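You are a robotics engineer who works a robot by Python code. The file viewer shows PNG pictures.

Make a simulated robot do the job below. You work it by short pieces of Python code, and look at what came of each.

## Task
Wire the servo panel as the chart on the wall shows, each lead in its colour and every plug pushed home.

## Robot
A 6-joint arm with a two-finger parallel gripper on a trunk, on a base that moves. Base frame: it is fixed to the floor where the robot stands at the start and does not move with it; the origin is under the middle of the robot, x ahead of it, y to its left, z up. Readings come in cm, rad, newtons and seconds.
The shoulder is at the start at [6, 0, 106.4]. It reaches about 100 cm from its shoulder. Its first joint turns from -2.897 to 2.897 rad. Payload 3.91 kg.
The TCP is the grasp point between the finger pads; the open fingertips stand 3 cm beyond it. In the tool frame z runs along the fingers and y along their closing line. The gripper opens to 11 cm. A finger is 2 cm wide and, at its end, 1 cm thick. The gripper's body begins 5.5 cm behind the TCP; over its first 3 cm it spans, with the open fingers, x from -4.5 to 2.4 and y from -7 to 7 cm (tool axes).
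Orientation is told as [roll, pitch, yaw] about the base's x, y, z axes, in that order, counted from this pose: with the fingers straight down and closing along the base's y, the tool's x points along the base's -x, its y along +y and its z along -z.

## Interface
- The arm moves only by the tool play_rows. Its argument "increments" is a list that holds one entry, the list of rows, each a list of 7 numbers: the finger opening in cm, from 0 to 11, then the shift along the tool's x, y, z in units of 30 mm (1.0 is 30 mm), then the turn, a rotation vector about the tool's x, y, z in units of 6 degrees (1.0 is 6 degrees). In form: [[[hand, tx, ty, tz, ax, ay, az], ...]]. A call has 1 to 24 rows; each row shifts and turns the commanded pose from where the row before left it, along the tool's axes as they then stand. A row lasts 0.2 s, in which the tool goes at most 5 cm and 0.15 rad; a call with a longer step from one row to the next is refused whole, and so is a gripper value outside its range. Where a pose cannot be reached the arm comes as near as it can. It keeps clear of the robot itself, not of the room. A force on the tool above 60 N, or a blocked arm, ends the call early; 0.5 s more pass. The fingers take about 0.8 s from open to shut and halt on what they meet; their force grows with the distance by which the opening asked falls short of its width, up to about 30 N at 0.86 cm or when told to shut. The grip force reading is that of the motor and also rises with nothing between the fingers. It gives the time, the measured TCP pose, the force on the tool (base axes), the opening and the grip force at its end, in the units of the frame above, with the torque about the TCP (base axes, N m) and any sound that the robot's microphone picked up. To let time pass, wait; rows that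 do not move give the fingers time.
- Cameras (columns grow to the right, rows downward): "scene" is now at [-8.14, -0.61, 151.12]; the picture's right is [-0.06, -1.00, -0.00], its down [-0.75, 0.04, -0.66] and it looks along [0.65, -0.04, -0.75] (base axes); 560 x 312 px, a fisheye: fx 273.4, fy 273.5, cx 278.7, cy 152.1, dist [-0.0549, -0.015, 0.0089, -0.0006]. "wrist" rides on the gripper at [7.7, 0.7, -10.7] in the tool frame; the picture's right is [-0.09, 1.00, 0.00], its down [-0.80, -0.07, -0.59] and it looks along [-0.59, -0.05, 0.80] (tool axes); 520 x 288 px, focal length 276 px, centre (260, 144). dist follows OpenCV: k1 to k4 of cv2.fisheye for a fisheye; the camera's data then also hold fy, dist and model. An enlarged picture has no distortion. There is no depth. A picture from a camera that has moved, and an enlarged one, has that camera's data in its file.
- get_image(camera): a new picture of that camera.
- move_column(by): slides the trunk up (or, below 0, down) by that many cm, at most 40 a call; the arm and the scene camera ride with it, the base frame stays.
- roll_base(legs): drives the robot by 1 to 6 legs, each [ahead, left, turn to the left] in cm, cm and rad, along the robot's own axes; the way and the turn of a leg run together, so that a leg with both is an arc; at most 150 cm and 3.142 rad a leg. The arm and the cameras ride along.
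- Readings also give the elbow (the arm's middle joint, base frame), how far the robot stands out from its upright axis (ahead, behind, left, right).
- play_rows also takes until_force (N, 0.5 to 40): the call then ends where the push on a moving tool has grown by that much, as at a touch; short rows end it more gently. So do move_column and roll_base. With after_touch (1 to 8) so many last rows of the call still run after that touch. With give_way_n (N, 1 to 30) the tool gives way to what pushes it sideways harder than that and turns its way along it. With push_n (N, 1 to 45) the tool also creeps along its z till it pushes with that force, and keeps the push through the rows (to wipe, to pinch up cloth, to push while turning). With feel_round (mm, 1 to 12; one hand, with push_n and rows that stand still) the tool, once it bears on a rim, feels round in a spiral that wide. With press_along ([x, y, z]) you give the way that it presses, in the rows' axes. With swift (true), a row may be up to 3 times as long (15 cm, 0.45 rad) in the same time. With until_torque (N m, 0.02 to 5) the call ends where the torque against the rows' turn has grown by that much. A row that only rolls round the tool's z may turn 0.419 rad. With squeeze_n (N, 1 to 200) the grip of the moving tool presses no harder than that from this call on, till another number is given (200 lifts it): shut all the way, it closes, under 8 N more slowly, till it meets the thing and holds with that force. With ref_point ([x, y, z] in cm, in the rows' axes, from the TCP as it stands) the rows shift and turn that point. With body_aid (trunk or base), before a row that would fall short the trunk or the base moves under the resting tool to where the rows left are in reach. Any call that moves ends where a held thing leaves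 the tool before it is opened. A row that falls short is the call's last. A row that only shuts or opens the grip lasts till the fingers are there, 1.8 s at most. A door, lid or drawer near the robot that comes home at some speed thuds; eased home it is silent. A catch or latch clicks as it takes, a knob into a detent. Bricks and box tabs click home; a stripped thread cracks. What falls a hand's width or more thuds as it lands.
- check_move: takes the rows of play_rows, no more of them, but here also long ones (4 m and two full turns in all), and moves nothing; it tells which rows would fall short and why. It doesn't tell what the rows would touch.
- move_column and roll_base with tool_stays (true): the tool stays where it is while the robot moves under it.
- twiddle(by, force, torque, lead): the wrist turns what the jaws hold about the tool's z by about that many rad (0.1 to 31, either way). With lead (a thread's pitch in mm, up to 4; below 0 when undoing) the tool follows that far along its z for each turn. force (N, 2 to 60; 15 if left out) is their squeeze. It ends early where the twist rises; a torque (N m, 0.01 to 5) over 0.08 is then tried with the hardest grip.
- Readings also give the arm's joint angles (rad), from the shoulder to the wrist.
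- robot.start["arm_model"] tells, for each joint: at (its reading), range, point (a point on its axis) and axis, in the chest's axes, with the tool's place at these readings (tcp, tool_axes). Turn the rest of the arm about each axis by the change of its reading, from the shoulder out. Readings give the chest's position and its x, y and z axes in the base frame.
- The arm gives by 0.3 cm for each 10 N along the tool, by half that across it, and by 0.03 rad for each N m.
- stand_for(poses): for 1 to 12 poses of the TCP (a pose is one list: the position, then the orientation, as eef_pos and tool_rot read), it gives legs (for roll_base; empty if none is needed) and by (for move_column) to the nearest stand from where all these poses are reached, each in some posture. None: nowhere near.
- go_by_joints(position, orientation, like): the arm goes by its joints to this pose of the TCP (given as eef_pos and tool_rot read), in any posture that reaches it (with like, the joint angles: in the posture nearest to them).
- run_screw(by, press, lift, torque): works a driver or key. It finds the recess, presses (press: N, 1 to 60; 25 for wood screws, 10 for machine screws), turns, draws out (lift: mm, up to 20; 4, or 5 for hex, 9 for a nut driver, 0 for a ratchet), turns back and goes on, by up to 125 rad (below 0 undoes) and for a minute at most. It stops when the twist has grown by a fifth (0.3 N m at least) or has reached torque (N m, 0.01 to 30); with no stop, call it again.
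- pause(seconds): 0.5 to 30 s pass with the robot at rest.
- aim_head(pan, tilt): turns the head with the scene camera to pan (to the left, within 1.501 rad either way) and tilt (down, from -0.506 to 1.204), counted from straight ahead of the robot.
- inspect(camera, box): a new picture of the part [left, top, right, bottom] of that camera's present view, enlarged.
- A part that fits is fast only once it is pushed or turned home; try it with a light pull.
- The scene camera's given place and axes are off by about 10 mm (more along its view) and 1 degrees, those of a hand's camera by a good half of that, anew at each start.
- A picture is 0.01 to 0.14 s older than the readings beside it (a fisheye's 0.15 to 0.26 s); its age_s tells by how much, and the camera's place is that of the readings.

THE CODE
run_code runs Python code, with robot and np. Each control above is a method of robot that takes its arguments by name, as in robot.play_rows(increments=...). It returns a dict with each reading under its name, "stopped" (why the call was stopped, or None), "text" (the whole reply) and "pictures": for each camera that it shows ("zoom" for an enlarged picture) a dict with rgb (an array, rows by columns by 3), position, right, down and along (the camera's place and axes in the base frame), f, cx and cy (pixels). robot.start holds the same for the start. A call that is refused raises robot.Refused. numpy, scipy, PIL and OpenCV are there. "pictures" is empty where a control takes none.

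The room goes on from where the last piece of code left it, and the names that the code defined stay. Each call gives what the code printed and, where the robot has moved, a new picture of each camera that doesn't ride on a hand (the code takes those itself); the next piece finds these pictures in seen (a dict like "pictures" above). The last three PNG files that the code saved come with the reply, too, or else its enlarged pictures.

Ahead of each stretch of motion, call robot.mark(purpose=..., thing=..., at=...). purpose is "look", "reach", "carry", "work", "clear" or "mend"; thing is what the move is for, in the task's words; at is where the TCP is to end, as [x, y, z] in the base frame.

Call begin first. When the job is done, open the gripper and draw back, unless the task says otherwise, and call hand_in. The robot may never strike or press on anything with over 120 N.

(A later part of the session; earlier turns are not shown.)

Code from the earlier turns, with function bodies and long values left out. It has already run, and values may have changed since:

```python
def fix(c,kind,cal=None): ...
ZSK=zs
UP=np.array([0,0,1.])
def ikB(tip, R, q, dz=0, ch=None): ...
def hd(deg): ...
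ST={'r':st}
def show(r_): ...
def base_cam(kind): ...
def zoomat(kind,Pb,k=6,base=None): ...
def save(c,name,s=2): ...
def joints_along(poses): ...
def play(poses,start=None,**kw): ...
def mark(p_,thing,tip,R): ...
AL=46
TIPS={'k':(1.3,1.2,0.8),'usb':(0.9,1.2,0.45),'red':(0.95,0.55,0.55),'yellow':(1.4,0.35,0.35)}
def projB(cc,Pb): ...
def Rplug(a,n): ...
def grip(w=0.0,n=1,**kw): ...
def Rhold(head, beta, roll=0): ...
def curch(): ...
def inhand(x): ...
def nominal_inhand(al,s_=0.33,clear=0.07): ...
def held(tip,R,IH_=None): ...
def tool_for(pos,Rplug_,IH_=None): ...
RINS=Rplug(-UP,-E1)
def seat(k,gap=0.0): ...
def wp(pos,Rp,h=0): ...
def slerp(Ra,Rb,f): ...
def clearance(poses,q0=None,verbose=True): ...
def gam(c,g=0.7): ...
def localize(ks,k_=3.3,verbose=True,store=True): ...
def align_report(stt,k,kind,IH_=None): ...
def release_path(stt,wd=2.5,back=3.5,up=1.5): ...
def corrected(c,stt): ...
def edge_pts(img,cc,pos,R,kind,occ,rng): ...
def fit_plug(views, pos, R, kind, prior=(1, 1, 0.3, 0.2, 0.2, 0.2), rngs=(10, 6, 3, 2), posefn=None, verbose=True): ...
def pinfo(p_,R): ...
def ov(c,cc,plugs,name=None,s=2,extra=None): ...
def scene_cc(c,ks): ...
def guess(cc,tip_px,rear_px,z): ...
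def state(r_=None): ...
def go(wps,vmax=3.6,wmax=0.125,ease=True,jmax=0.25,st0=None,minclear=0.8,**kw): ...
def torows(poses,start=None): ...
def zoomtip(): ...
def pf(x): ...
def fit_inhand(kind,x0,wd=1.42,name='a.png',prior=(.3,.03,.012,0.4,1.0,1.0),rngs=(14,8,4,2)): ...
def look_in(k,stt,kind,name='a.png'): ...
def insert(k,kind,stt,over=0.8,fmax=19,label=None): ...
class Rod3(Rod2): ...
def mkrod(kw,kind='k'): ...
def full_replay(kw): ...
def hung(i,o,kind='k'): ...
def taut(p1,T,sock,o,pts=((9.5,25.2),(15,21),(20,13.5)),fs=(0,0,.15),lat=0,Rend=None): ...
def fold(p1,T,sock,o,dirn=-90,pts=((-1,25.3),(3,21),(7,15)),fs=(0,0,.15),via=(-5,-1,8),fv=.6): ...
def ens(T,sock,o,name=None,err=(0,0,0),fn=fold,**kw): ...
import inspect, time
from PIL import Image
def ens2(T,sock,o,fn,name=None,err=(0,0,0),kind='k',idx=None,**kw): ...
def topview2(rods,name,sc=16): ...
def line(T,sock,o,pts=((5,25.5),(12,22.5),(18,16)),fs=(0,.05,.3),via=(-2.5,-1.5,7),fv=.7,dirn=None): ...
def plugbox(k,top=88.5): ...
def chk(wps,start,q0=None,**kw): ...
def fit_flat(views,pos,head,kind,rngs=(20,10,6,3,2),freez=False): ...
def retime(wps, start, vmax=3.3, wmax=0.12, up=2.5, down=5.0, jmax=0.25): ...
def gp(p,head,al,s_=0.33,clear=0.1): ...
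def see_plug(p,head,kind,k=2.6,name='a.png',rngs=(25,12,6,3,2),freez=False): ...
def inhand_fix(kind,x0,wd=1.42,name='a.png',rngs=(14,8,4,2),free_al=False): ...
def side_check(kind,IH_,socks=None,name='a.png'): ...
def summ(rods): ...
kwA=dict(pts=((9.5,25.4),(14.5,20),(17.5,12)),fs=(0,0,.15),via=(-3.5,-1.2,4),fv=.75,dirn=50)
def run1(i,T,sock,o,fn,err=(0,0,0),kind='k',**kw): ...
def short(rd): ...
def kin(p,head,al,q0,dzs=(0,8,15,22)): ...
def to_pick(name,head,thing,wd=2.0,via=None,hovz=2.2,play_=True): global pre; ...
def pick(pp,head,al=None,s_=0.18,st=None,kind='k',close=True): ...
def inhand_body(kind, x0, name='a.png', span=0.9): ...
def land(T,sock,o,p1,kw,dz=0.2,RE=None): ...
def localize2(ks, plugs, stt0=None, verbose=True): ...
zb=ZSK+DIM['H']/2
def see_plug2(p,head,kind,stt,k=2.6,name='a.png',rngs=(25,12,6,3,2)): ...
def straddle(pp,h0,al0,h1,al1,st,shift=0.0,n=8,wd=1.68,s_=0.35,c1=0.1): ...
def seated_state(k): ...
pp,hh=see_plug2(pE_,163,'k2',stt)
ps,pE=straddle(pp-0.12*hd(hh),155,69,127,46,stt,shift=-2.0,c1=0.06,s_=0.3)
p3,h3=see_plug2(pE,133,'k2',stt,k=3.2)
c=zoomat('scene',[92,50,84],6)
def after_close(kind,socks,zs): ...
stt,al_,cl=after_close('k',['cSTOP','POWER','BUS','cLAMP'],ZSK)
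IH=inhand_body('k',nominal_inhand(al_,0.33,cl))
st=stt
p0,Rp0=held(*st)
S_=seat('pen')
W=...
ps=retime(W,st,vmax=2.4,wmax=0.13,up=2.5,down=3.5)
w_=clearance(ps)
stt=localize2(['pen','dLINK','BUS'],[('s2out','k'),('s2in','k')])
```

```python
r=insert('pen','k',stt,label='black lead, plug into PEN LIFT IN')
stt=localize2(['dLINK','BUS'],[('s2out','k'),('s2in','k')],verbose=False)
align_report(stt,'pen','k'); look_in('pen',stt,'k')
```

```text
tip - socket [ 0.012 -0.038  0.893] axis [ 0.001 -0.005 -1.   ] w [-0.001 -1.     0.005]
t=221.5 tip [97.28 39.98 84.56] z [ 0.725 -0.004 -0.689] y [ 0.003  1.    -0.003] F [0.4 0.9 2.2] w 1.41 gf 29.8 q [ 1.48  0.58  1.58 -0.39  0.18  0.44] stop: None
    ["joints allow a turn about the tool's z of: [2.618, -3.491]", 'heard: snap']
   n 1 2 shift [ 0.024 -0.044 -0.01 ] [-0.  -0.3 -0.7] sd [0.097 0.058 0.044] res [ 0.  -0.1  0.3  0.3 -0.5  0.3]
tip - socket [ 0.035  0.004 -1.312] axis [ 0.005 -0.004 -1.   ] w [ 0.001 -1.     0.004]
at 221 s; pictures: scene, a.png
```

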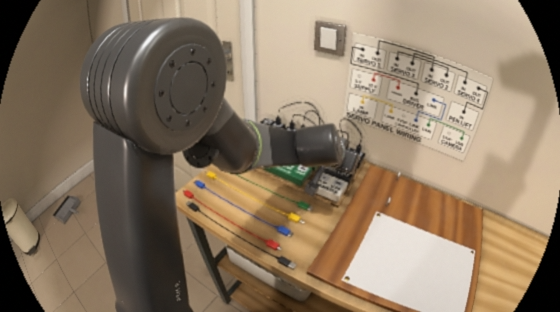

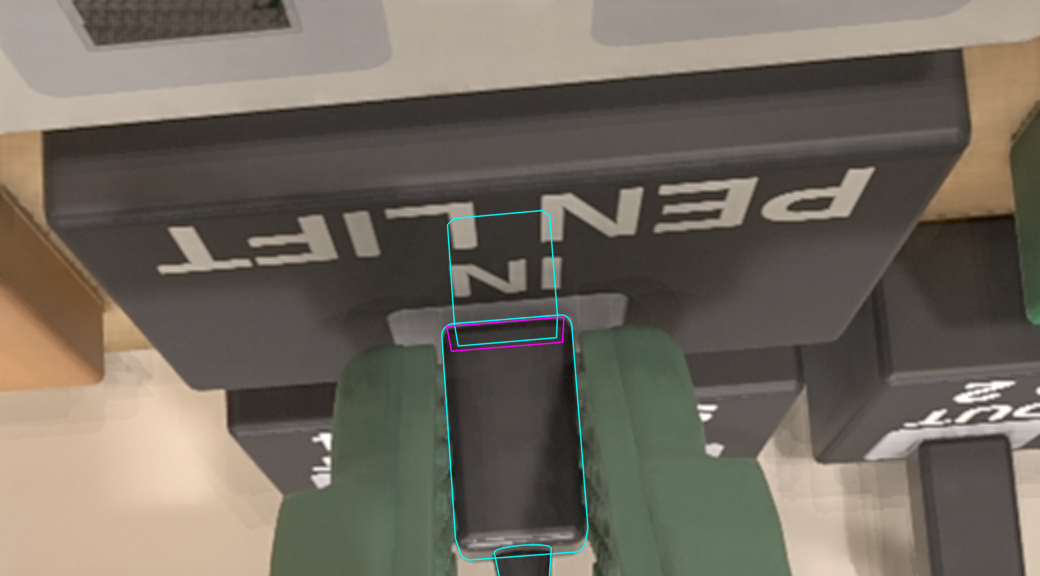

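```python
STT_DONE=seated_state('pen'); IH=nominal_inhand(AL,0.18,0.0)
for head,al in [(-151,69),(-140,63),(-130,58),(-125,55),(-120,52),(-115,50),(-110,48)]: kin(np.array([90.6,56.8,zb]),head,al,[1.2,1.03,0.84,-0.69,1.59,-1.1],dzs=(0,))
for al in (48,52,56):
    t,R=tool_for(seat('BUS'),RINS,nominal_inhand(al)); q,ok=ikB(t,R,np.array([1.2,.75,1.25,-.9,.3,1.0]),0,curch()); print(al,q.round(2),clearance([(t,R,0)],q,verbose=False))
p=to_pick('k1L',90,'x',via=[86,47,92],play_=False)
o=(45,-25,0); T=np.array([88.0,55.2,ZSK]); off=np.array([-3.2,-3.2,-26.7]); p1=T-off
g,Rg=gp(p,90,AL,0.18,0.0); q,ok=ikB(g,Rg,np.array([1.29,0.44,1.7,0.92,1.,1.32]),0,curch())
W2=[wp(p+[0,-1.2,4],Rhold(90,-2)),wp([66,57,96.5],Rhold(88,-12)),wp([66.5,47.5,106],Rhold(80,-22)),wp([73,48,111.5],Rhold(66,-25)),wp([84,54,113],Rhold(52,-25)),wp(p1+[0,0,2],Rhold(*o))]
ps,q=chk(W2,(g,Rg),q)
ps,q=chk([wp(p1,Rhold(*o))]+line(T,'s1in',o,**kwA)[:-1],ps[-1][:2],q)
```

```text
[90.6 56.8] -151 69 [ 0.68 -0.05  1.86] 4.0
[90.6 56.8] -140 63 [ 0.62 -0.14  1.95] 3.2
[90.6 56.8] -130 58 [ 0.6  -0.25  1.99] 3.7
[90.6 56.8] -125 55 [ 0.6  -0.31  2.01] 4.6
[90.6 56.8] -120 52 [ 0.61 -0.38  2.01] 5.3
[90.6 56.8] -115 50 [ 0.65 -0.43  1.98] 5.7
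[90.6 56.8] -110 48 [ 0.69 -0.49  1.95] 5.5
48 [ 1.3   0.63  1.65 -1.35  0.2   1.53] {'cam': (5.1, [97.4, 53.6, 84.3]), 'body': (4.8, [97.4, 53.6, 84.3]), 'wrist': (7.8, [97.4, 53.6, 84.3]), 'fore': (10.0, [97.4, 53.6, 84.3])}
52 [ 1.38  0.63  1.68 -1.99  0.17  2.11] {'cam': (4.5, [97.4, 53.6, 84.3]), 'body': (4.3, [97.4, 53.6, 84.3]), 'wrist': (7.1, [97.4, 53.6, 84.3]), 'fore': (9.2, [97.4, 53.6, 84.3])}
56 [ 1.42  0.63  1.68 -2.43  0.19  2.52] {'cam': (3.8, [97.5, 53.6, 84.3]), 'body': (3.7, [97.5, 53.6, 84.3]), 'wrist': (6.3, [97.5, 53.6, 84.3]), 'fore': (9.3, [97.5, 53.6, 84.3])}
rows 23 ik ok True limit hit False min [ 1.24  0.23  1.45 -0.39  0.18  0.33] max [1.48 0.59 1.79 0.91 1.13 1.44] max step [0.03 0.08 0.06 0.11 0.14 0.1 ]
clearance {'cam': (5.3, [97.3, 39.8, 84.1]), 'body': (4.9, [97.3, 39.8, 84.1]), 'wrist': (8.0, [97.3, 39.8, 84.1]), 'fore': (12.4, [97.3, 39.8, 84.1])}
rows 18 ok True min [1.28 0.07 1.2  0.93 0.81 1.32] max [1.95 0.33 1.8  1.2  1.74 2.11] end [1.45 0.27 1.2  0.93 0.81 2.11]
clearance {'cam': (16.3, [65.8, 64.5, 82.3]), 'body': (6.6, [65.8, 64.5, 82.3]), 'wrist': (9.8, [65.8, 64.5, 82.3]), 'fore': (19.6, [65.8, 64.5, 82.3])}
rows 27 ok True min [ 1.03  0.28  1.01 -0.72  0.6   1.01] max [1.46 0.85 1.23 1.03 0.79 2.09] end [ 1.03  0.85  1.09 -0.72  0.6   1.01]
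clearance {'cam': (5.6, [104.9, 69.4, 86.6]), 'body': (5.8, [100.7, 68.3, 90.8]), 'wrist': (9.6, [100.7, 68.3, 90.8]), 'fore': (10.9, [104.9, 69.4, 86.6])}
at 221 s; pictures: none, as the robot has not moved
```

```python
p=to_pick('k1L',90,'black lead (SERVO 1 IN to DRIVER BUS), first plug',via=[86,47,92])
pp,hh=see_plug(p,90,'k2',k=3,rngs=(20,10,6,3,2))
save(zoomat('scene',[98,52,86],3.2),'b.png',2)
```

```text
rows 23 ik ok True limit hit False min [ 1.24  0.23  1.45 -0.39  0.18  0.33] max [1.48 0.59 1.79 0.91 1.13 1.44] max step [0.03 0.08 0.06 0.11 0.14 0.1 ]
clearance {'cam': (5.3, [97.3, 39.8, 84.1]), 'body': (4.9, [97.3, 39.8, 84.1]), 'wrist': (8.0, [97.3, 39.8, 84.1]), 'fore': (12.4, [97.3, 39.8, 84.1])}
t=226.7 tip [65.7  64.71 82.96] z [ 0.001  0.695 -0.719] y [ 1.    -0.005 -0.004] F [ 0.2 -0.5  0.1] w 2.02 gf 0.0 q [1.26 0.31 1.8  0.92 0.99 1.37] stop: None
    ["joints allow a turn about the tool's z of: [1.571, -4.363]"]
    err [-0.02  0.16  0.02] [ 0.001  0.003 -0.006]
fit n [95] rms 0.51 pos [65.8  64.87 80.5 ] head 90.8 pitch -0.0 roll 0.0
at 227 s; pictures: scene, a.png, b.png
```

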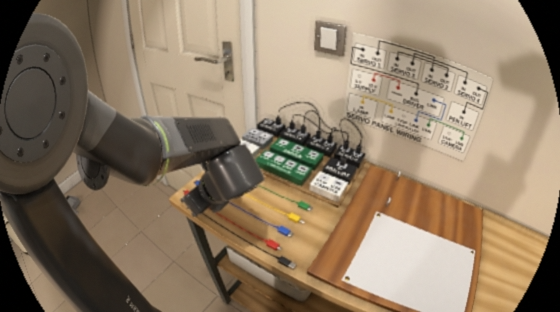

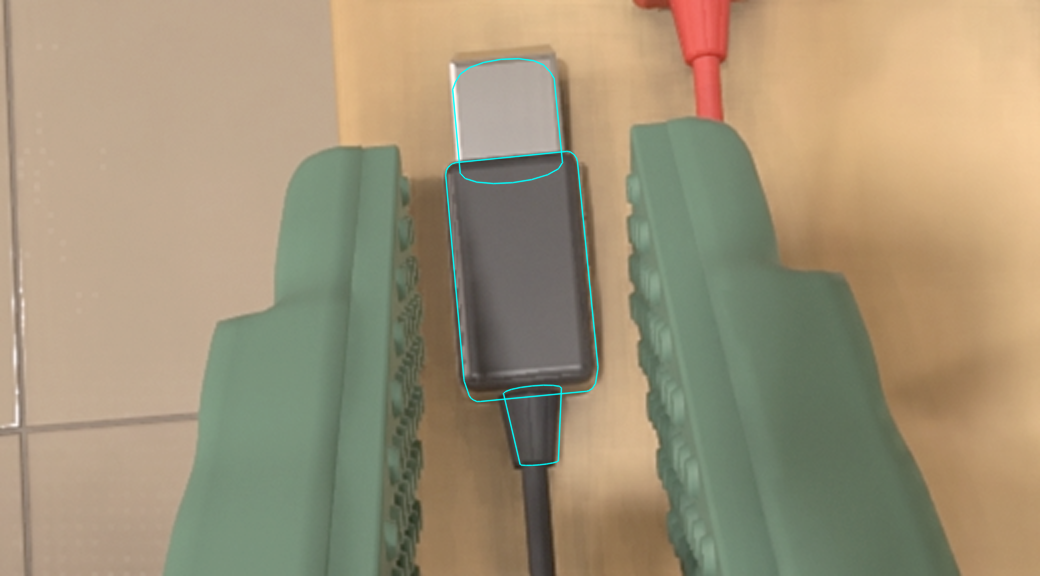

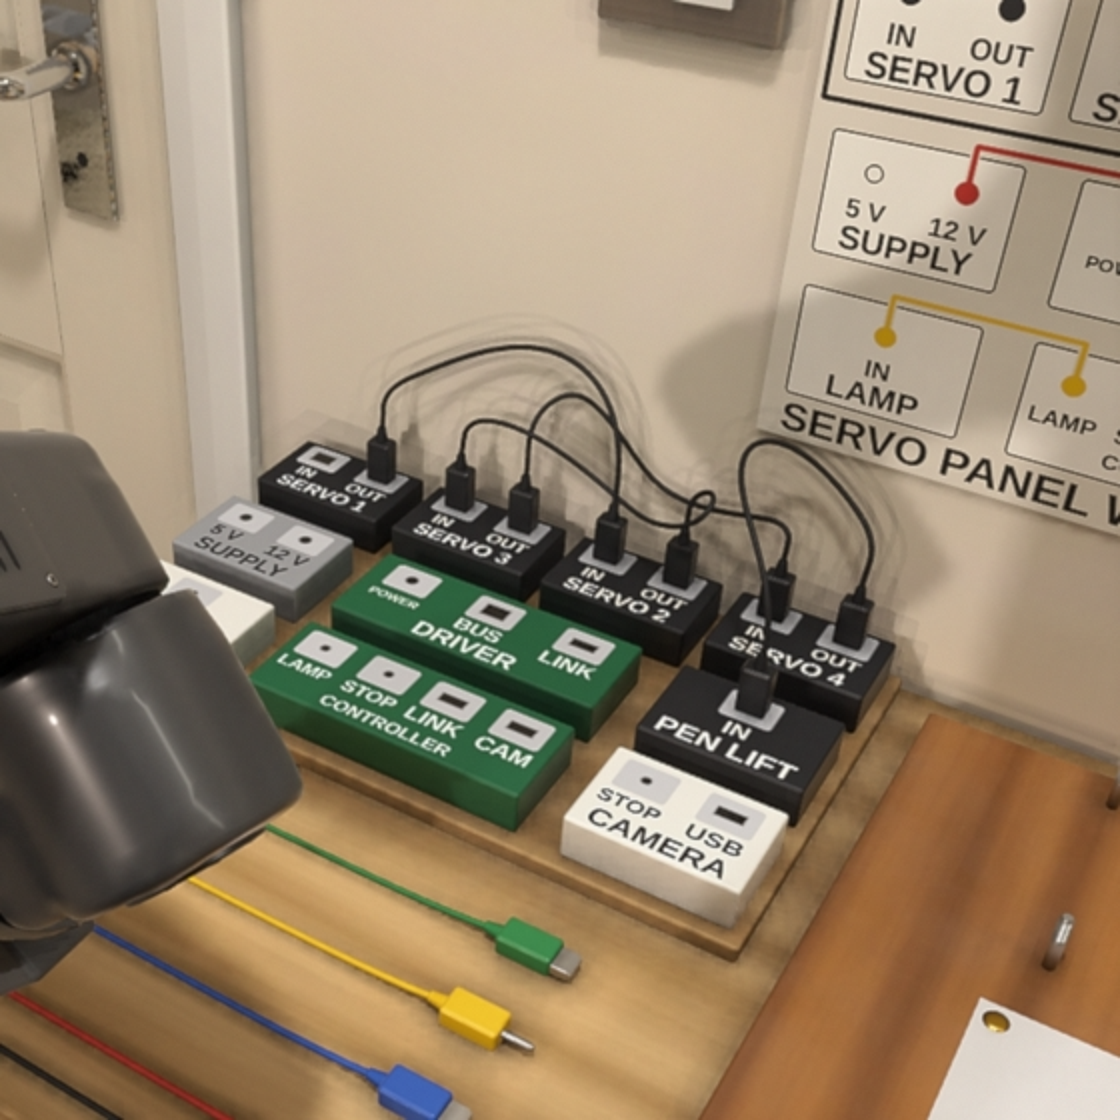

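```python
ok=pick(pp+[-0.05,0,0],90.3,s_=0.12)
if ok: IH=inhand_body('k',nominal_inhand(AL,0.18,0.0))
```

```text
rows 10 ik ok True limit hit False min [1.26 0.31 1.8  0.92 0.95 1.29] max [1.26 0.37 1.81 0.96 0.99 1.37] max step [0.01 0.01 0.   0.01 0.01 0.02]
clearance {'cam': (14.3, [65.8, 65.0, 80.3]), 'body': (4.8, [65.8, 65.0, 80.3]), 'wrist': (8.0, [65.8, 65.0, 80.3]), 'fore': (17.7, [65.8, 65.0, 80.3])}
t=228.8 tip [65.74 65.15 80.61] z [-0.001  0.69  -0.723] y [1.    0.003 0.001] F [ 1.1 -0.5  1.9] w 1.94 gf 0.0 q [1.25 0.36 1.81 0.94 0.94 1.31] stop: stopped in row 8: the force on the tool changed by as much as was asked; the commanded pose now lies on the row's line, as far along as the tool got
    ["joints allow a turn about the tool's z of: [1.571, -4.189]", "stopped in row 8: the force on the tool changed by as much as was asked; the commanded pose now lies on the row's line, as far along as the tool got"]
    err [-0.06  0.09  0.37] [-0.005 -0.001 -0.003]
    height over plan 0.01
t=229.4 tip [65.71 65.02 80.67] z [-0.003  0.69  -0.723] y [1.    0.005 0.   ] F [-0.6  0.8  1.2] w 1.42 gf 30.2 q [1.25 0.36 1.82 0.94 0.94 1.31] stop: None
    ['mean force: [0.15, -0.57, 2.14]', "joints allow a turn about the tool's z of: [1.571, -4.189]"]
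in hand [-0.34  0.    2.92 46.    0.    0.  ] slid -0.12 score 131 finger corner behind face by 0.25
at 229 s; pictures: scene, a.png
```

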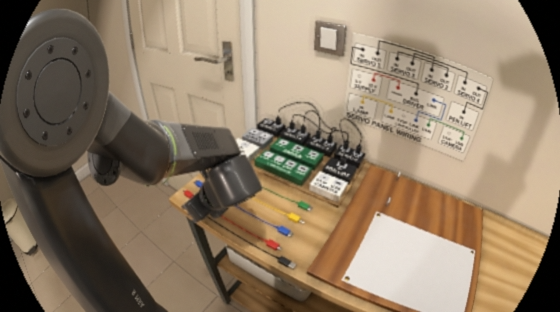

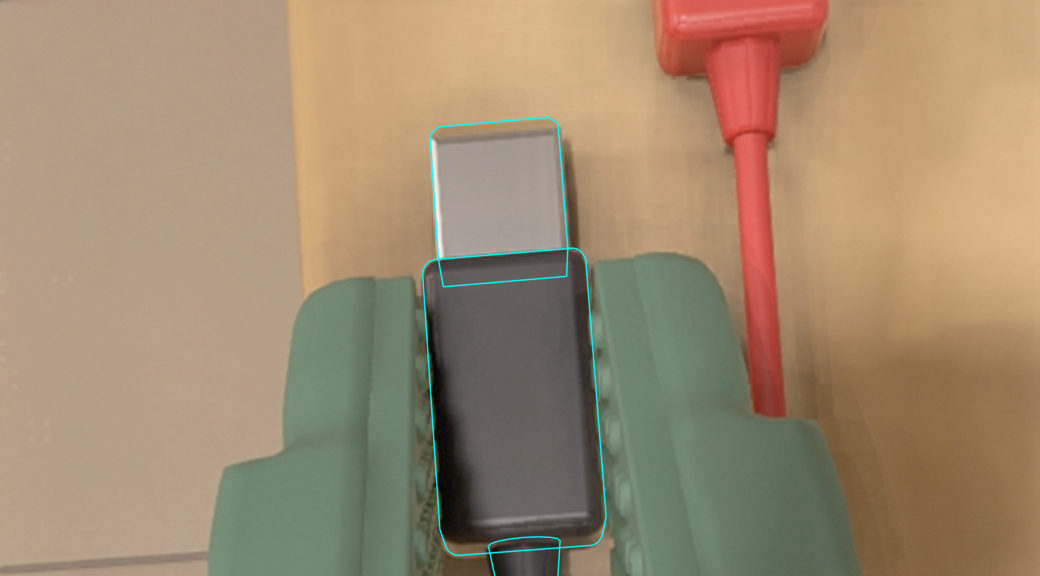

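```python
o=(45,-25,0); T=np.array([87.9,55.1,ZSK]); off=np.array([-3.2,-3.2,-26.7]); p1=T-off
st=state(); p0=held(*st)[0]
W2=[wp(p0+[0,-1.2,4],Rhold(90,-2)),wp([66,56.5,96.5],Rhold(88,-12)),wp([66.6,47.3,106],Rhold(80,-22)),wp([72.5,47.5,111.5],Rhold(66,-25)),wp([84,54,113],Rhold(52,-25)),wp(p1+[0,0,2],Rhold(*o))]
ps=retime(W2,st); assert joints_along(ps); clearance(ps)
mark('carry','black lead (SERVO 1 IN to DRIVER BUS), first plug',*tool_for(seat('s1in')+[0,0,2],RINS))
r=play(ps,st); show(robot.pause(seconds=2.5))
def see_hang(T,head,kind='k',n=3):
    ims=[]
    for i in range(n):
        c=zoomat('scene',T+[0,0,5],5); cc=fix(c,'s'); cc['cx']-=1.5; cc['cy']-=0.8
        im=ov(c,cc,[(T+[0,0,2+1.27+TIPS[kind][0]],Rplug(-UP,hd(head)),kind)],None,1); ims.append(im[60:460,100:460])
    Image.fromarray(np.hstack(ims)).save('a.png')
see_hang(T,-135)
```

```text
rows 22 ik ok True limit hit False min [1.25 0.06 1.2  0.93 0.81 1.31] max [1.96 0.36 1.82 1.2  1.74 2.11] max step [0.1  0.06 0.04 0.06 0.13 0.1 ]
clearance {'cam': (15.4, [65.7, 64.9, 81.4]), 'body': (5.8, [65.7, 64.9, 81.4]), 'wrist': (9.0, [65.7, 64.9, 81.4]), 'fore': (18.8, [65.7, 64.9, 81.4])}
t=234.2 tip [ 91.48  58.54 112.35] z [ 0.655  0.663 -0.361] y [ 0.71  -0.704 -0.005] F [ 0.1  0.7 -0.6] w 1.42 gf 29.9 q [1.45 0.28 1.19 0.93 0.81 2.12] stop: None
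    ["joints allow a turn about the tool's z of: [0.873, -5.061]"]
    err [0.26 0.02 0.03] [0.002 0.003 0.005]
t=237.5 tip [ 91.45  58.54 112.35] z [ 0.654  0.665 -0.361] y [ 0.711 -0.703 -0.005] F [-0.4 -0.5 -0.3] w 1.42 gf 29.7 q [1.45 0.28 1.19 0.93 0.81 2.12] stop: None
    ['mean force: [-0.14, -0.09, -0.11]']
at 238 s; pictures: scene, a.png
```

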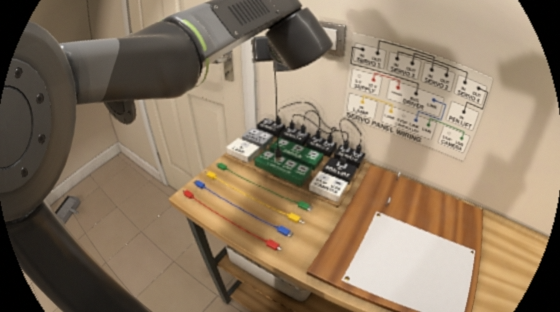

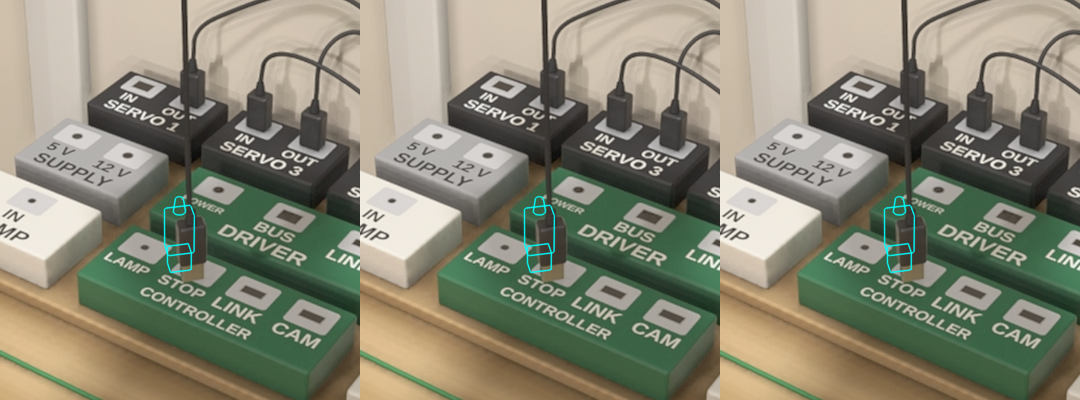

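```python
r=land(T+[0.2,0.2,0],'s1in',o,p1+[0.25,0.25,0],kwA)
stt=localize2(['s1in'],[('s1out','k'),('s3in','k'),('s3out','k')])
align_report(stt,'s1in','k'); look_in('s1in',stt,'k'); save(base_cam('wrist'),'w.png')
save(zoomat('scene',[95,58,84],4),'b.png',2)
```

```text
rows 30 ik ok True limit hit False min [ 1.02  0.28  1.   -0.74  0.58  1.02] max [1.45 0.85 1.21 1.02 0.81 2.12] max step [0.04 0.05 0.05 0.12 0.04 0.1 ]
clearance {'cam': (5.4, [104.9, 69.4, 86.5]), 'body': (5.7, [100.8, 68.4, 90.7]), 'wrist': (9.5, [100.8, 68.4, 90.7]), 'fore': (10.7, [104.9, 69.4, 86.5])}
t=245.0 tip [104.92  69.35  86.35] z [ 0.722 -0.006 -0.692] y [ 0.003  1.    -0.005] F [ 0.6 -0.6 -0.1] w 1.42 gf 30.0 q [ 1.03  0.85  1.1  -0.74  0.59  1.04] stop: None
    ["joints allow a turn about the tool's z of: [1.92, -4.014]"]
    err [-0.14  0.04 -0.23] [-0.005 -0.    -0.003]
   plug s1out [-0.001 -0.019 -0.001]
   plug s3in [-0.003 -0.039 -0.005]
   plug s3out [-0.    -0.001  0.   ]
   n 1 3 shift [ 0.039 -0.215  0.009] [-0.6 -0.  -0.8] sd [0.047 0.013 0.023] res [-0.3 -0.   0.4  0.   1.1  0.1 -0.7  0. ]
tip - socket [-0.059 -0.016  0.636] axis [ 0.    -0.006 -1.   ] w [-0.003 -1.     0.006]
at 245 s; pictures: scene, a.png, w.png, b.png
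```

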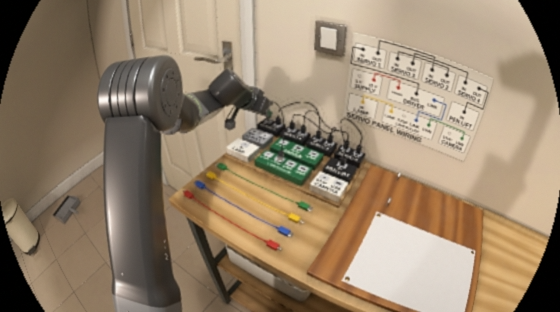

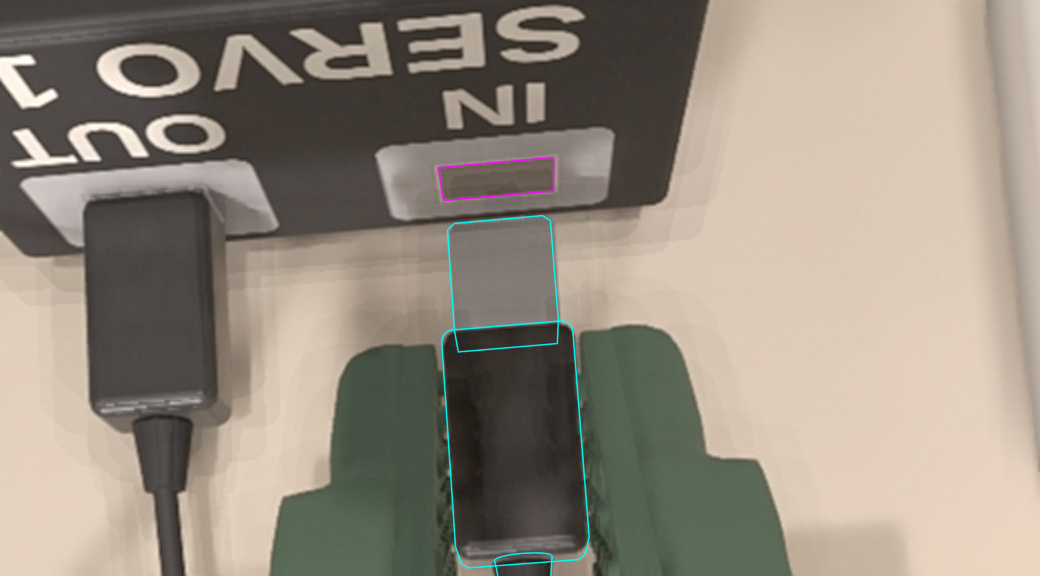

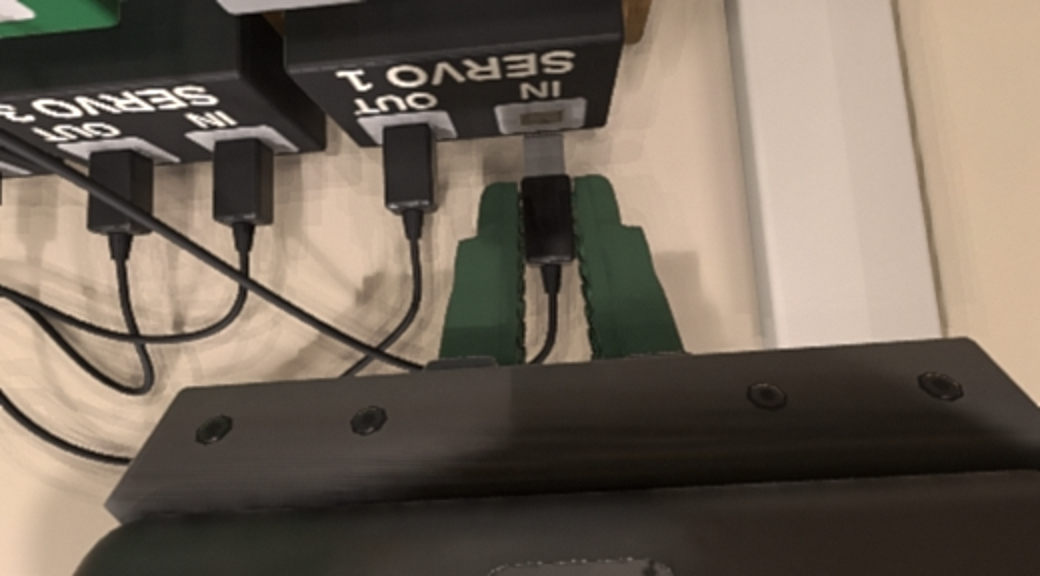

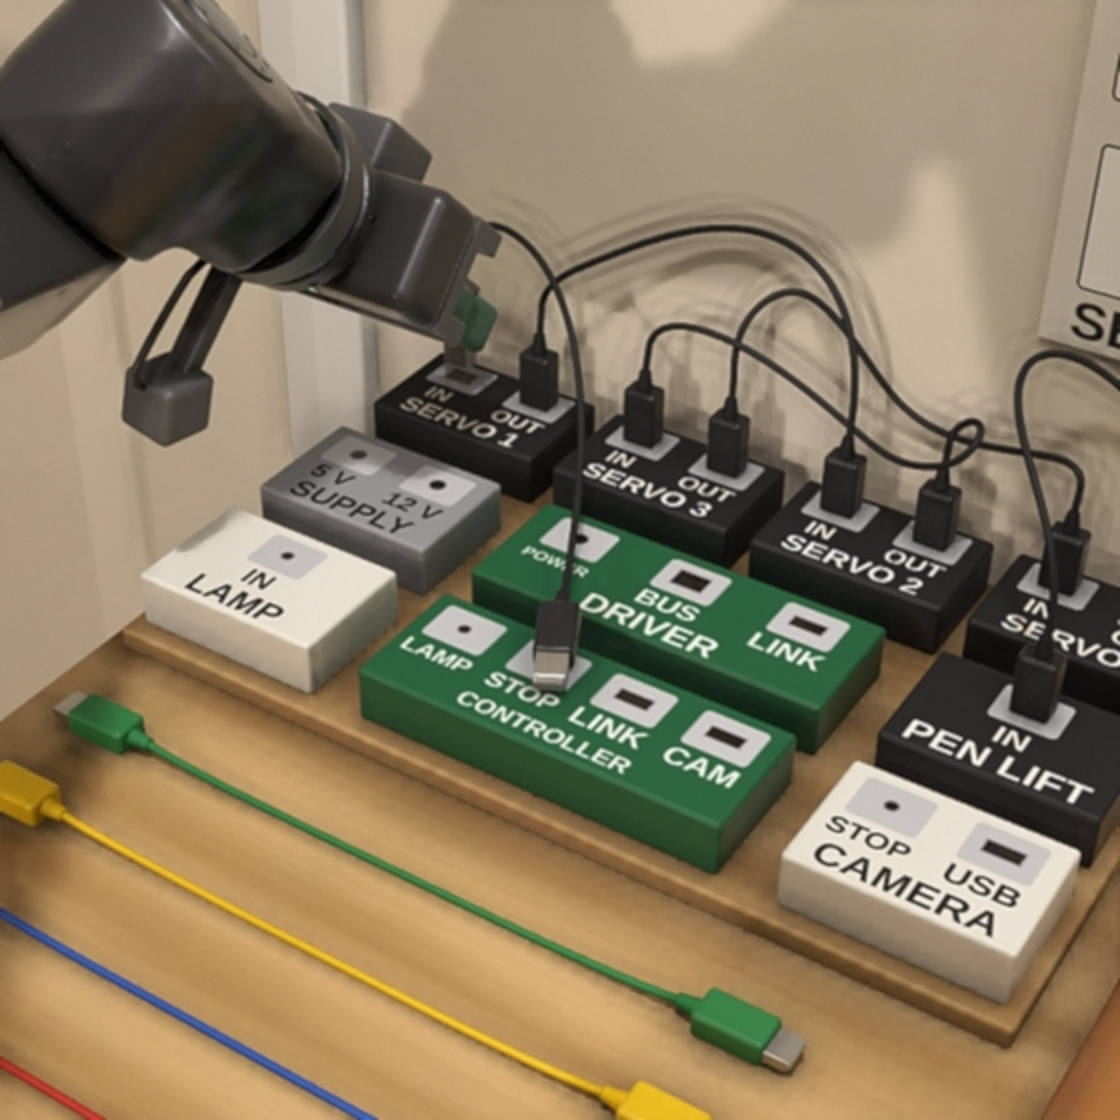

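```python
def seats(ks,stt,name='b.png'):
    W_=base_cam('wrist'); ims=[]
    for k in ks:
        z=zoomat('wrist',seat(k)+[0,0,-0.2],4.2,W_); c2=corrected(z,stt); u=int(projB(c2,seat(k))[0,0]*2)
        a=ov(z,c2,[(seat(k),RINS,'none')],None,2); b=ov(z,c2,[],None,2)
        l=int(np.clip(u-150,0,1040-300)); ims+=[b[:,l:l+300],a[:,l:l+300]]
    Image.fromarray(np.hstack(ims)).save(name)
seats(['s1out','s3in'],stt)
r=insert('s1in','k',stt,label='black lead, plug into SERVO 1 IN')
stt=seated_state('s1in'); print(stt[0].round(2)); look_in('s1in',stt,'k')
c=zoomat('scene',[92,56,84],6)
cc=scene_cc(c,['BUS','dLINK','cCAM','cLINK','cLAMP'])
pD,RD=fit_flat([(c,cc,[],1)],[91.2,55.9,zb],-158,'k',rngs=(14,8,4,2))
ov(c,cc,[(pD,RD,'k')],'c.png')
```

```text
tip - socket [-0.059 -0.016  0.636] axis [ 0.    -0.006 -1.   ] w [-0.003 -1.     0.006]
t=247.8 tip [105.07  69.53  84.39] z [ 0.726 -0.007 -0.688] y [ 0.005  1.    -0.004] F [-0.3  0.2  1.4] w 1.42 gf 29.7 q [ 1.03  0.87  1.13 -0.8   0.55  1.1 ] stop: None
    ["joints allow a turn about the tool's z of: [1.92, -4.014]", 'heard: snap']
[104.98  69.42  84.29]
scene shift [-1.6 -0.5] 5
fit n [47] rms 0.35 pos [91.35 55.6  83.87] head -155.7 pitch -0.0 roll 0.0
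at 248 s; pictures: scene, b.png, a.png, c.png
```

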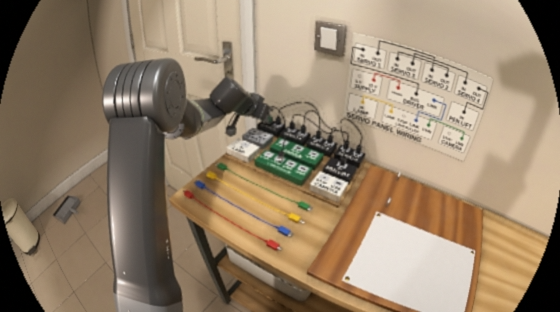

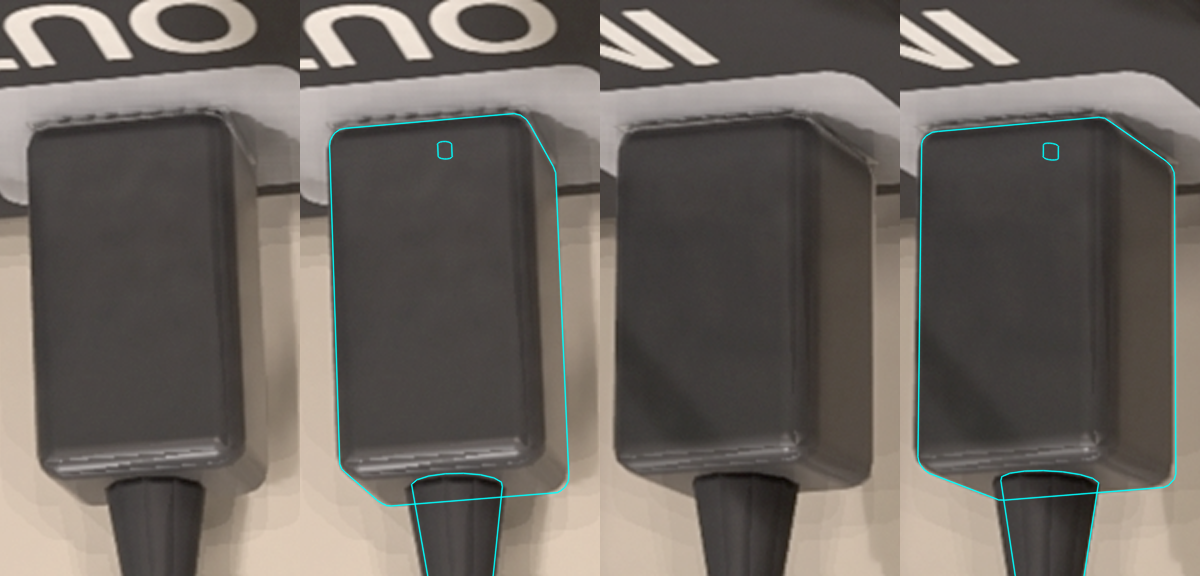

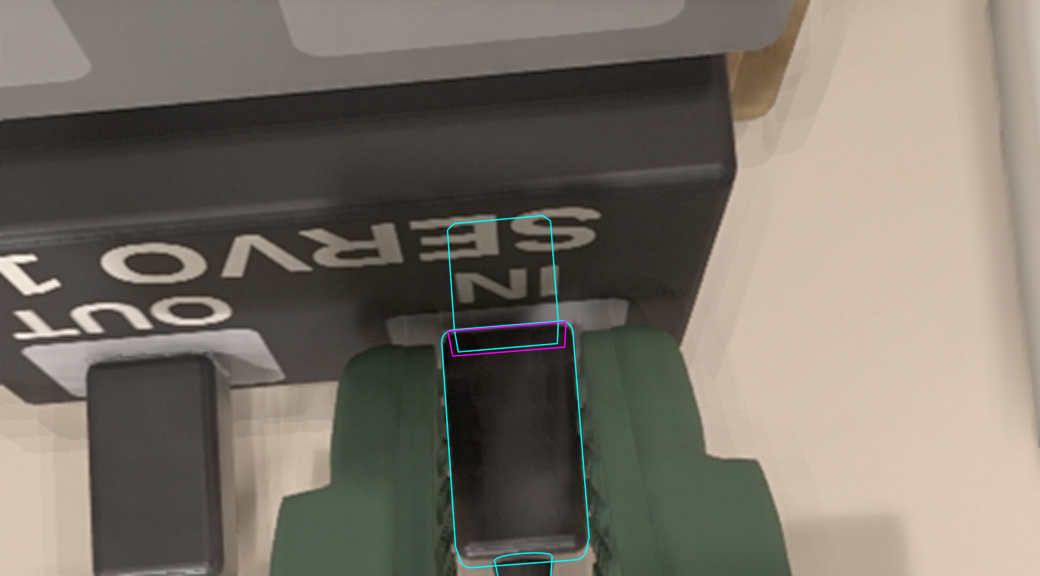

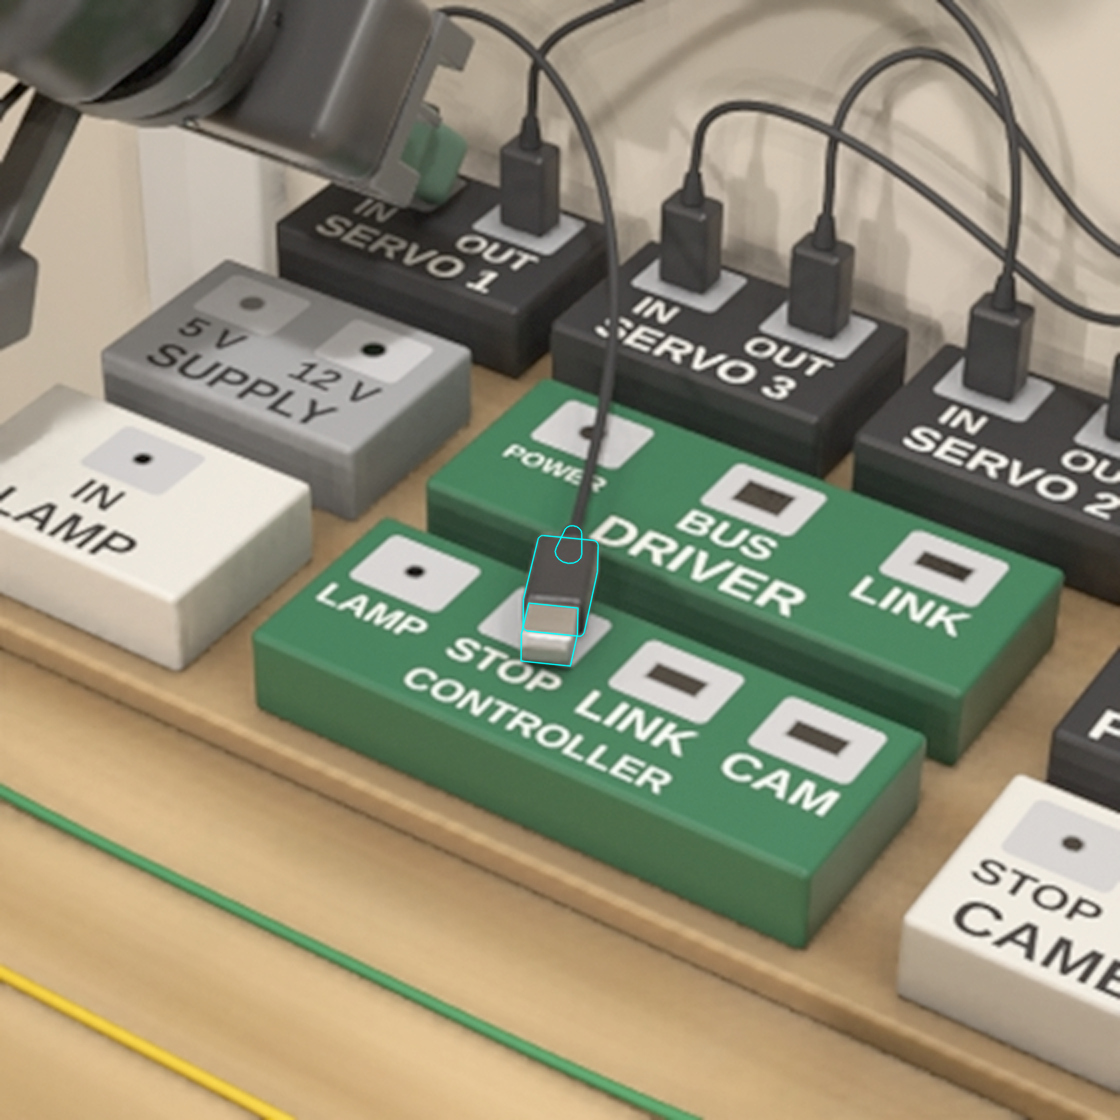

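```python
STT_DONE=stt
pre,w1=release_path(STT_DONE); ST['hand']=2.5
tS,RS=gp(pD,-149,69)
W=[w1,(np.array([95,65.2,91]),slerp(STT_DONE[1],RS,.45),2.5),(tS+[0.2,1.2,4.6],slerp(STT_DONE[1],RS,.92),2.5),(tS+[0,0,2.2],RS,2.5)]
ps=pre+retime(W,pre[-1][:2],vmax=3.4,wmax=0.125,up=2,down=3.5)
assert joints_along(ps); w_=clearance(ps); assert min(v[0] for v in w_.values())>1.2
mark('reach','black lead (SERVO 1 IN to DRIVER BUS), second plug',*gp([90.6,56.5,zb],-112,48))
r=play(ps,STT_DONE)
stt=localize(['cLAMP','cLINK','cCAM','dLINK','lampIN','12V'])
pp,hh=see_plug2(pD,-156,'k2',stt)
ps,pE=straddle(pp-0.08*hd(hh),-149,69,-112,48,stt,shift=1.2,n=9,c1=0.06,s_=0.3); print(pE)
```

```text
rows 18 ik ok True limit hit False min [ 1.01  0.7   0.63 -0.8   0.54 -0.2 ] max [ 1.21  0.96  1.18 -0.06  1.91  1.1 ] max step [0.03 0.07 0.07 0.19 0.15 0.23]
clearance {'cam': (3.0, [105.0, 69.4, 84.0]), 'body': (4.8, [105.0, 69.4, 84.0]), 'wrist': (3.4, [91.1, 55.4, 86.0]), 'fore': (6.6, [91.1, 55.4, 86.0])}
t=252.1 tip [91.03 55.35 86.17] z [-0.309 -0.184 -0.933] y [-0.512  0.859  0.   ] F [-0.4  0.1  0.1] w 2.47 gf 0.1 q [ 1.21  0.96  0.63 -0.07  1.91 -0.19] stop: None
    ["joints allow a turn about the tool's z of: [3.142, -2.793]"]
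    err [-0.24 -0.24  0.13] [-0.     0.004 -0.003]
   cLAMP not found
   cLINK [ 4.4 -4. ] 1.05 
   cCAM [ 3.8 -4.4] 1.06 
   dLINK [ 3.5 -2.7] 1.04 
   lampIN [ 5.1 -3.1] 1.28 
   12V [-1.4 25.1] 2.05 REJ
   shift [ 0.107 -0.052 -0.019] [ 0.8 -0.2 -0.1] sd [0.01  0.015 0.019] res [-0.1  0.2  0.2  0.3 -0.3 -0.5  0.1 -0.1]
fit n [82] rms 0.28 pos [91.33 55.6  83.87] head -155.2 pitch -0.0 roll 0.0
rows 13 ik ok True limit hit True min [ 1.07  0.96  0.6  -0.48  1.87 -0.74] max [ 1.21  1.06  0.69 -0.07  1.99 -0.19] max step [0.02 0.02 0.03 0.06 0.03 0.08]
Traceback (most recent call last):
  File "code158", line 11, in <module>
    ps,pE=straddle(pp-0.08*hd(hh),-149,69,-112,48,stt,shift=1.2,n=9,c1=0.06,s_=0.3); print(pE)
          ~~~~~~~~^^^^^^^^^^^^^^^^^^^^^^^^^^^^^^^^^^^^^^^^^^^^^^^^^^^^^^^^^^^^^^^^^
  File "code132", line 6, in straddle
    ps=[(a[0],a[1],h) for a,h in seq]; assert joints_along(ps); w_=clearance(ps); assert min(v[0] for v in w_.values())>0.8
                                              ~~~~~~~~~~~~^^^^
AssertionError
at 252 s; pictures: scene, a.png
```

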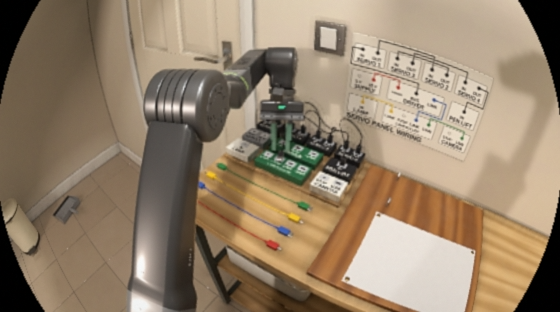

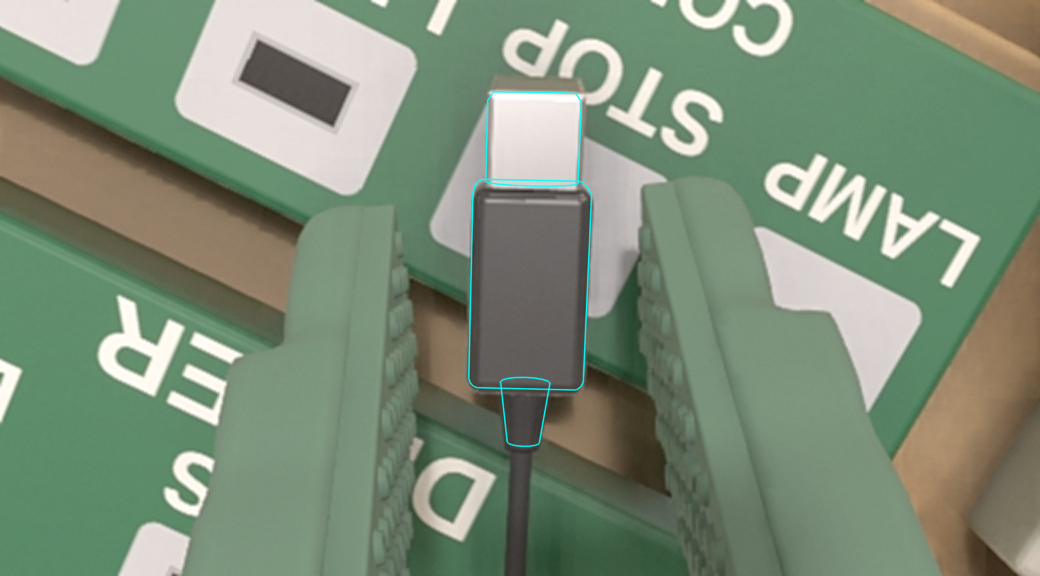

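```python
src=inspect.getsource(straddle).replace("al0+(al1-al0)*x,s_","al0+(al1-al0)*x**pw,s_").replace("c1=0.1)","c1=0.1,pw=1.0)"); exec(src)
ps,pE=straddle(pp-0.08*hd(hh),-149,69,-110,47,stt,shift=1.2,n=9,c1=0.06,s_=0.3,pw=1.6); print(pE)
r=play(ps,stt,until_force=4)
stt=localize(['cLINK','cCAM','BUS','dLINK','camSTOP','camUSB'],verbose=True)
p3,h3=see_plug2(pE,-116,'k2',stt,k=3.2)
print('rel to grasp',(Rplug(hd(-110),UP).T@(stt[0]-gp(p3,-110,47,0.33,0.0)[0])).round(2))
```

```text
rows 13 ik ok True limit hit False min [ 1.06  0.96  0.63 -0.5   1.86 -0.76] max [ 1.21  1.05  0.71 -0.07  1.95 -0.19] max step [0.02 0.02 0.02 0.07 0.02 0.09]
clearance {'cam': (13.0, [90.4, 56.0, 84.1]), 'body': (5.3, [90.4, 56.1, 84.1]), 'wrist': (3.2, [91.1, 55.5, 83.9]), 'fore': (6.5, [91.1, 55.5, 83.9])}
[90.462 56.343 83.873]
t=255.4 tip [90.4  56.27 84.21] z [-0.23  -0.639 -0.734] y [-0.941  0.338  0.001] F [0.7 0.  0.4] w 1.69 gf 0.3 q [ 1.05  1.05  0.7  -0.5   1.95 -0.76] stop: None
    ["joints allow a turn about the tool's z of: [3.665, -2.094]"]
    err [ 0.02 -0.07  0.04] [-0.001  0.004  0.006]
   cLINK [ 0.6 -1.1] 1.05 
   BUS [ 1.3 -0.4] 0.99 
   dLINK [ 1.  -0.2] 1.04 
   shift [0.025 0.015 0.005] [-0.1 -0.8 -1.4] sd [0.014 0.018 0.036] res [ 0.1  0.3 -0.1 -0.2 -0.1 -0.1]
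fit n [81] rms 0.29 pos [90.45 56.3  83.87] head -116.6 pitch -0.0 roll 0.0
rel to grasp [-0.22  0.04  0.08]
at 255 s; pictures: scene, a.png
```

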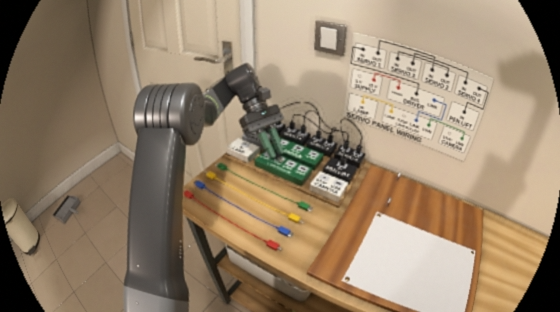

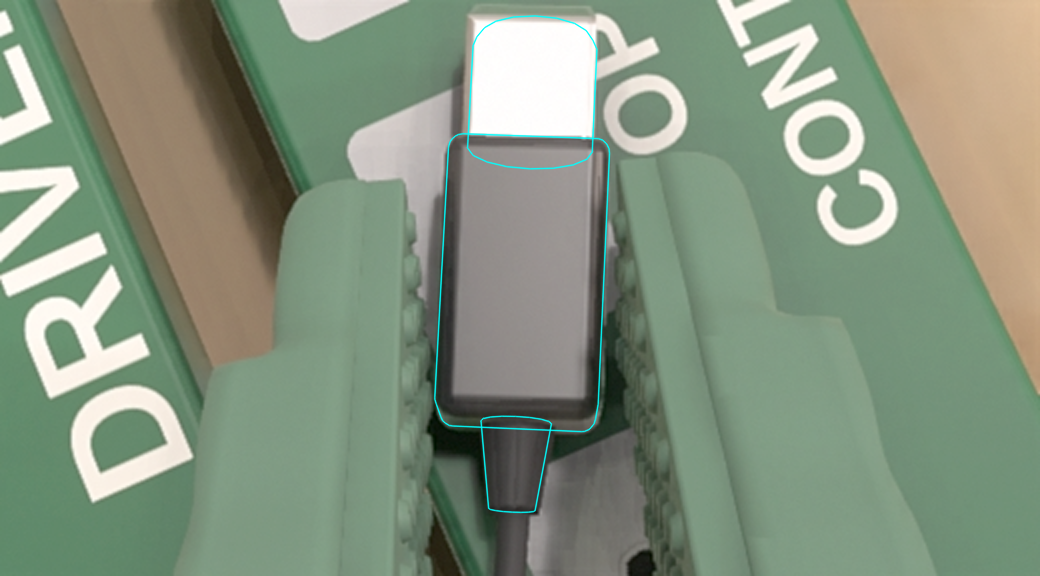

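```python
grip(0.0)
stt,al_,cl=after_close('k',['cLINK','BUS','dLINK','POWER'],ZSK)
IH=inhand_body('k',nominal_inhand(al_,0.2,(cl+0.08)/2))
```

```text
t=256.2 tip [90.42 56.27 84.17] z [-0.232 -0.641 -0.732] y [-0.941  0.338  0.002] F [ 0.8 -0.2 -0.4] w 1.39 gf 30.1 q [ 1.05  1.06  0.7  -0.5   1.95 -0.76] stop: None
    ['mean force: [0.04, -0.13, 0.43]', "joints allow a turn about the tool's z of: [3.665, -2.094]"]
   cLINK [10.2 -1. ] 1.06 
   BUS [ 9.8 -0.5] 1.0 
   dLINK [ 9.7 -0.9] 1.04 
   POWER [22.2 54.6] 2.73 REJ
   shift [ 0.181 -0.069 -0.01 ] [-0.1 -0.3  0.1] sd [0.013 0.018 0.035] res [-0.   0.1  0.1 -0.2 -0.1  0.1]
alpha 46.8 clear 0.06 reading 0.1
in hand [-0.16  0.    3.18 46.82  0.    0.  ] slid 0.21 score 187 finger corner behind face by 0.55
at 256 s; pictures: scene, a.png
```

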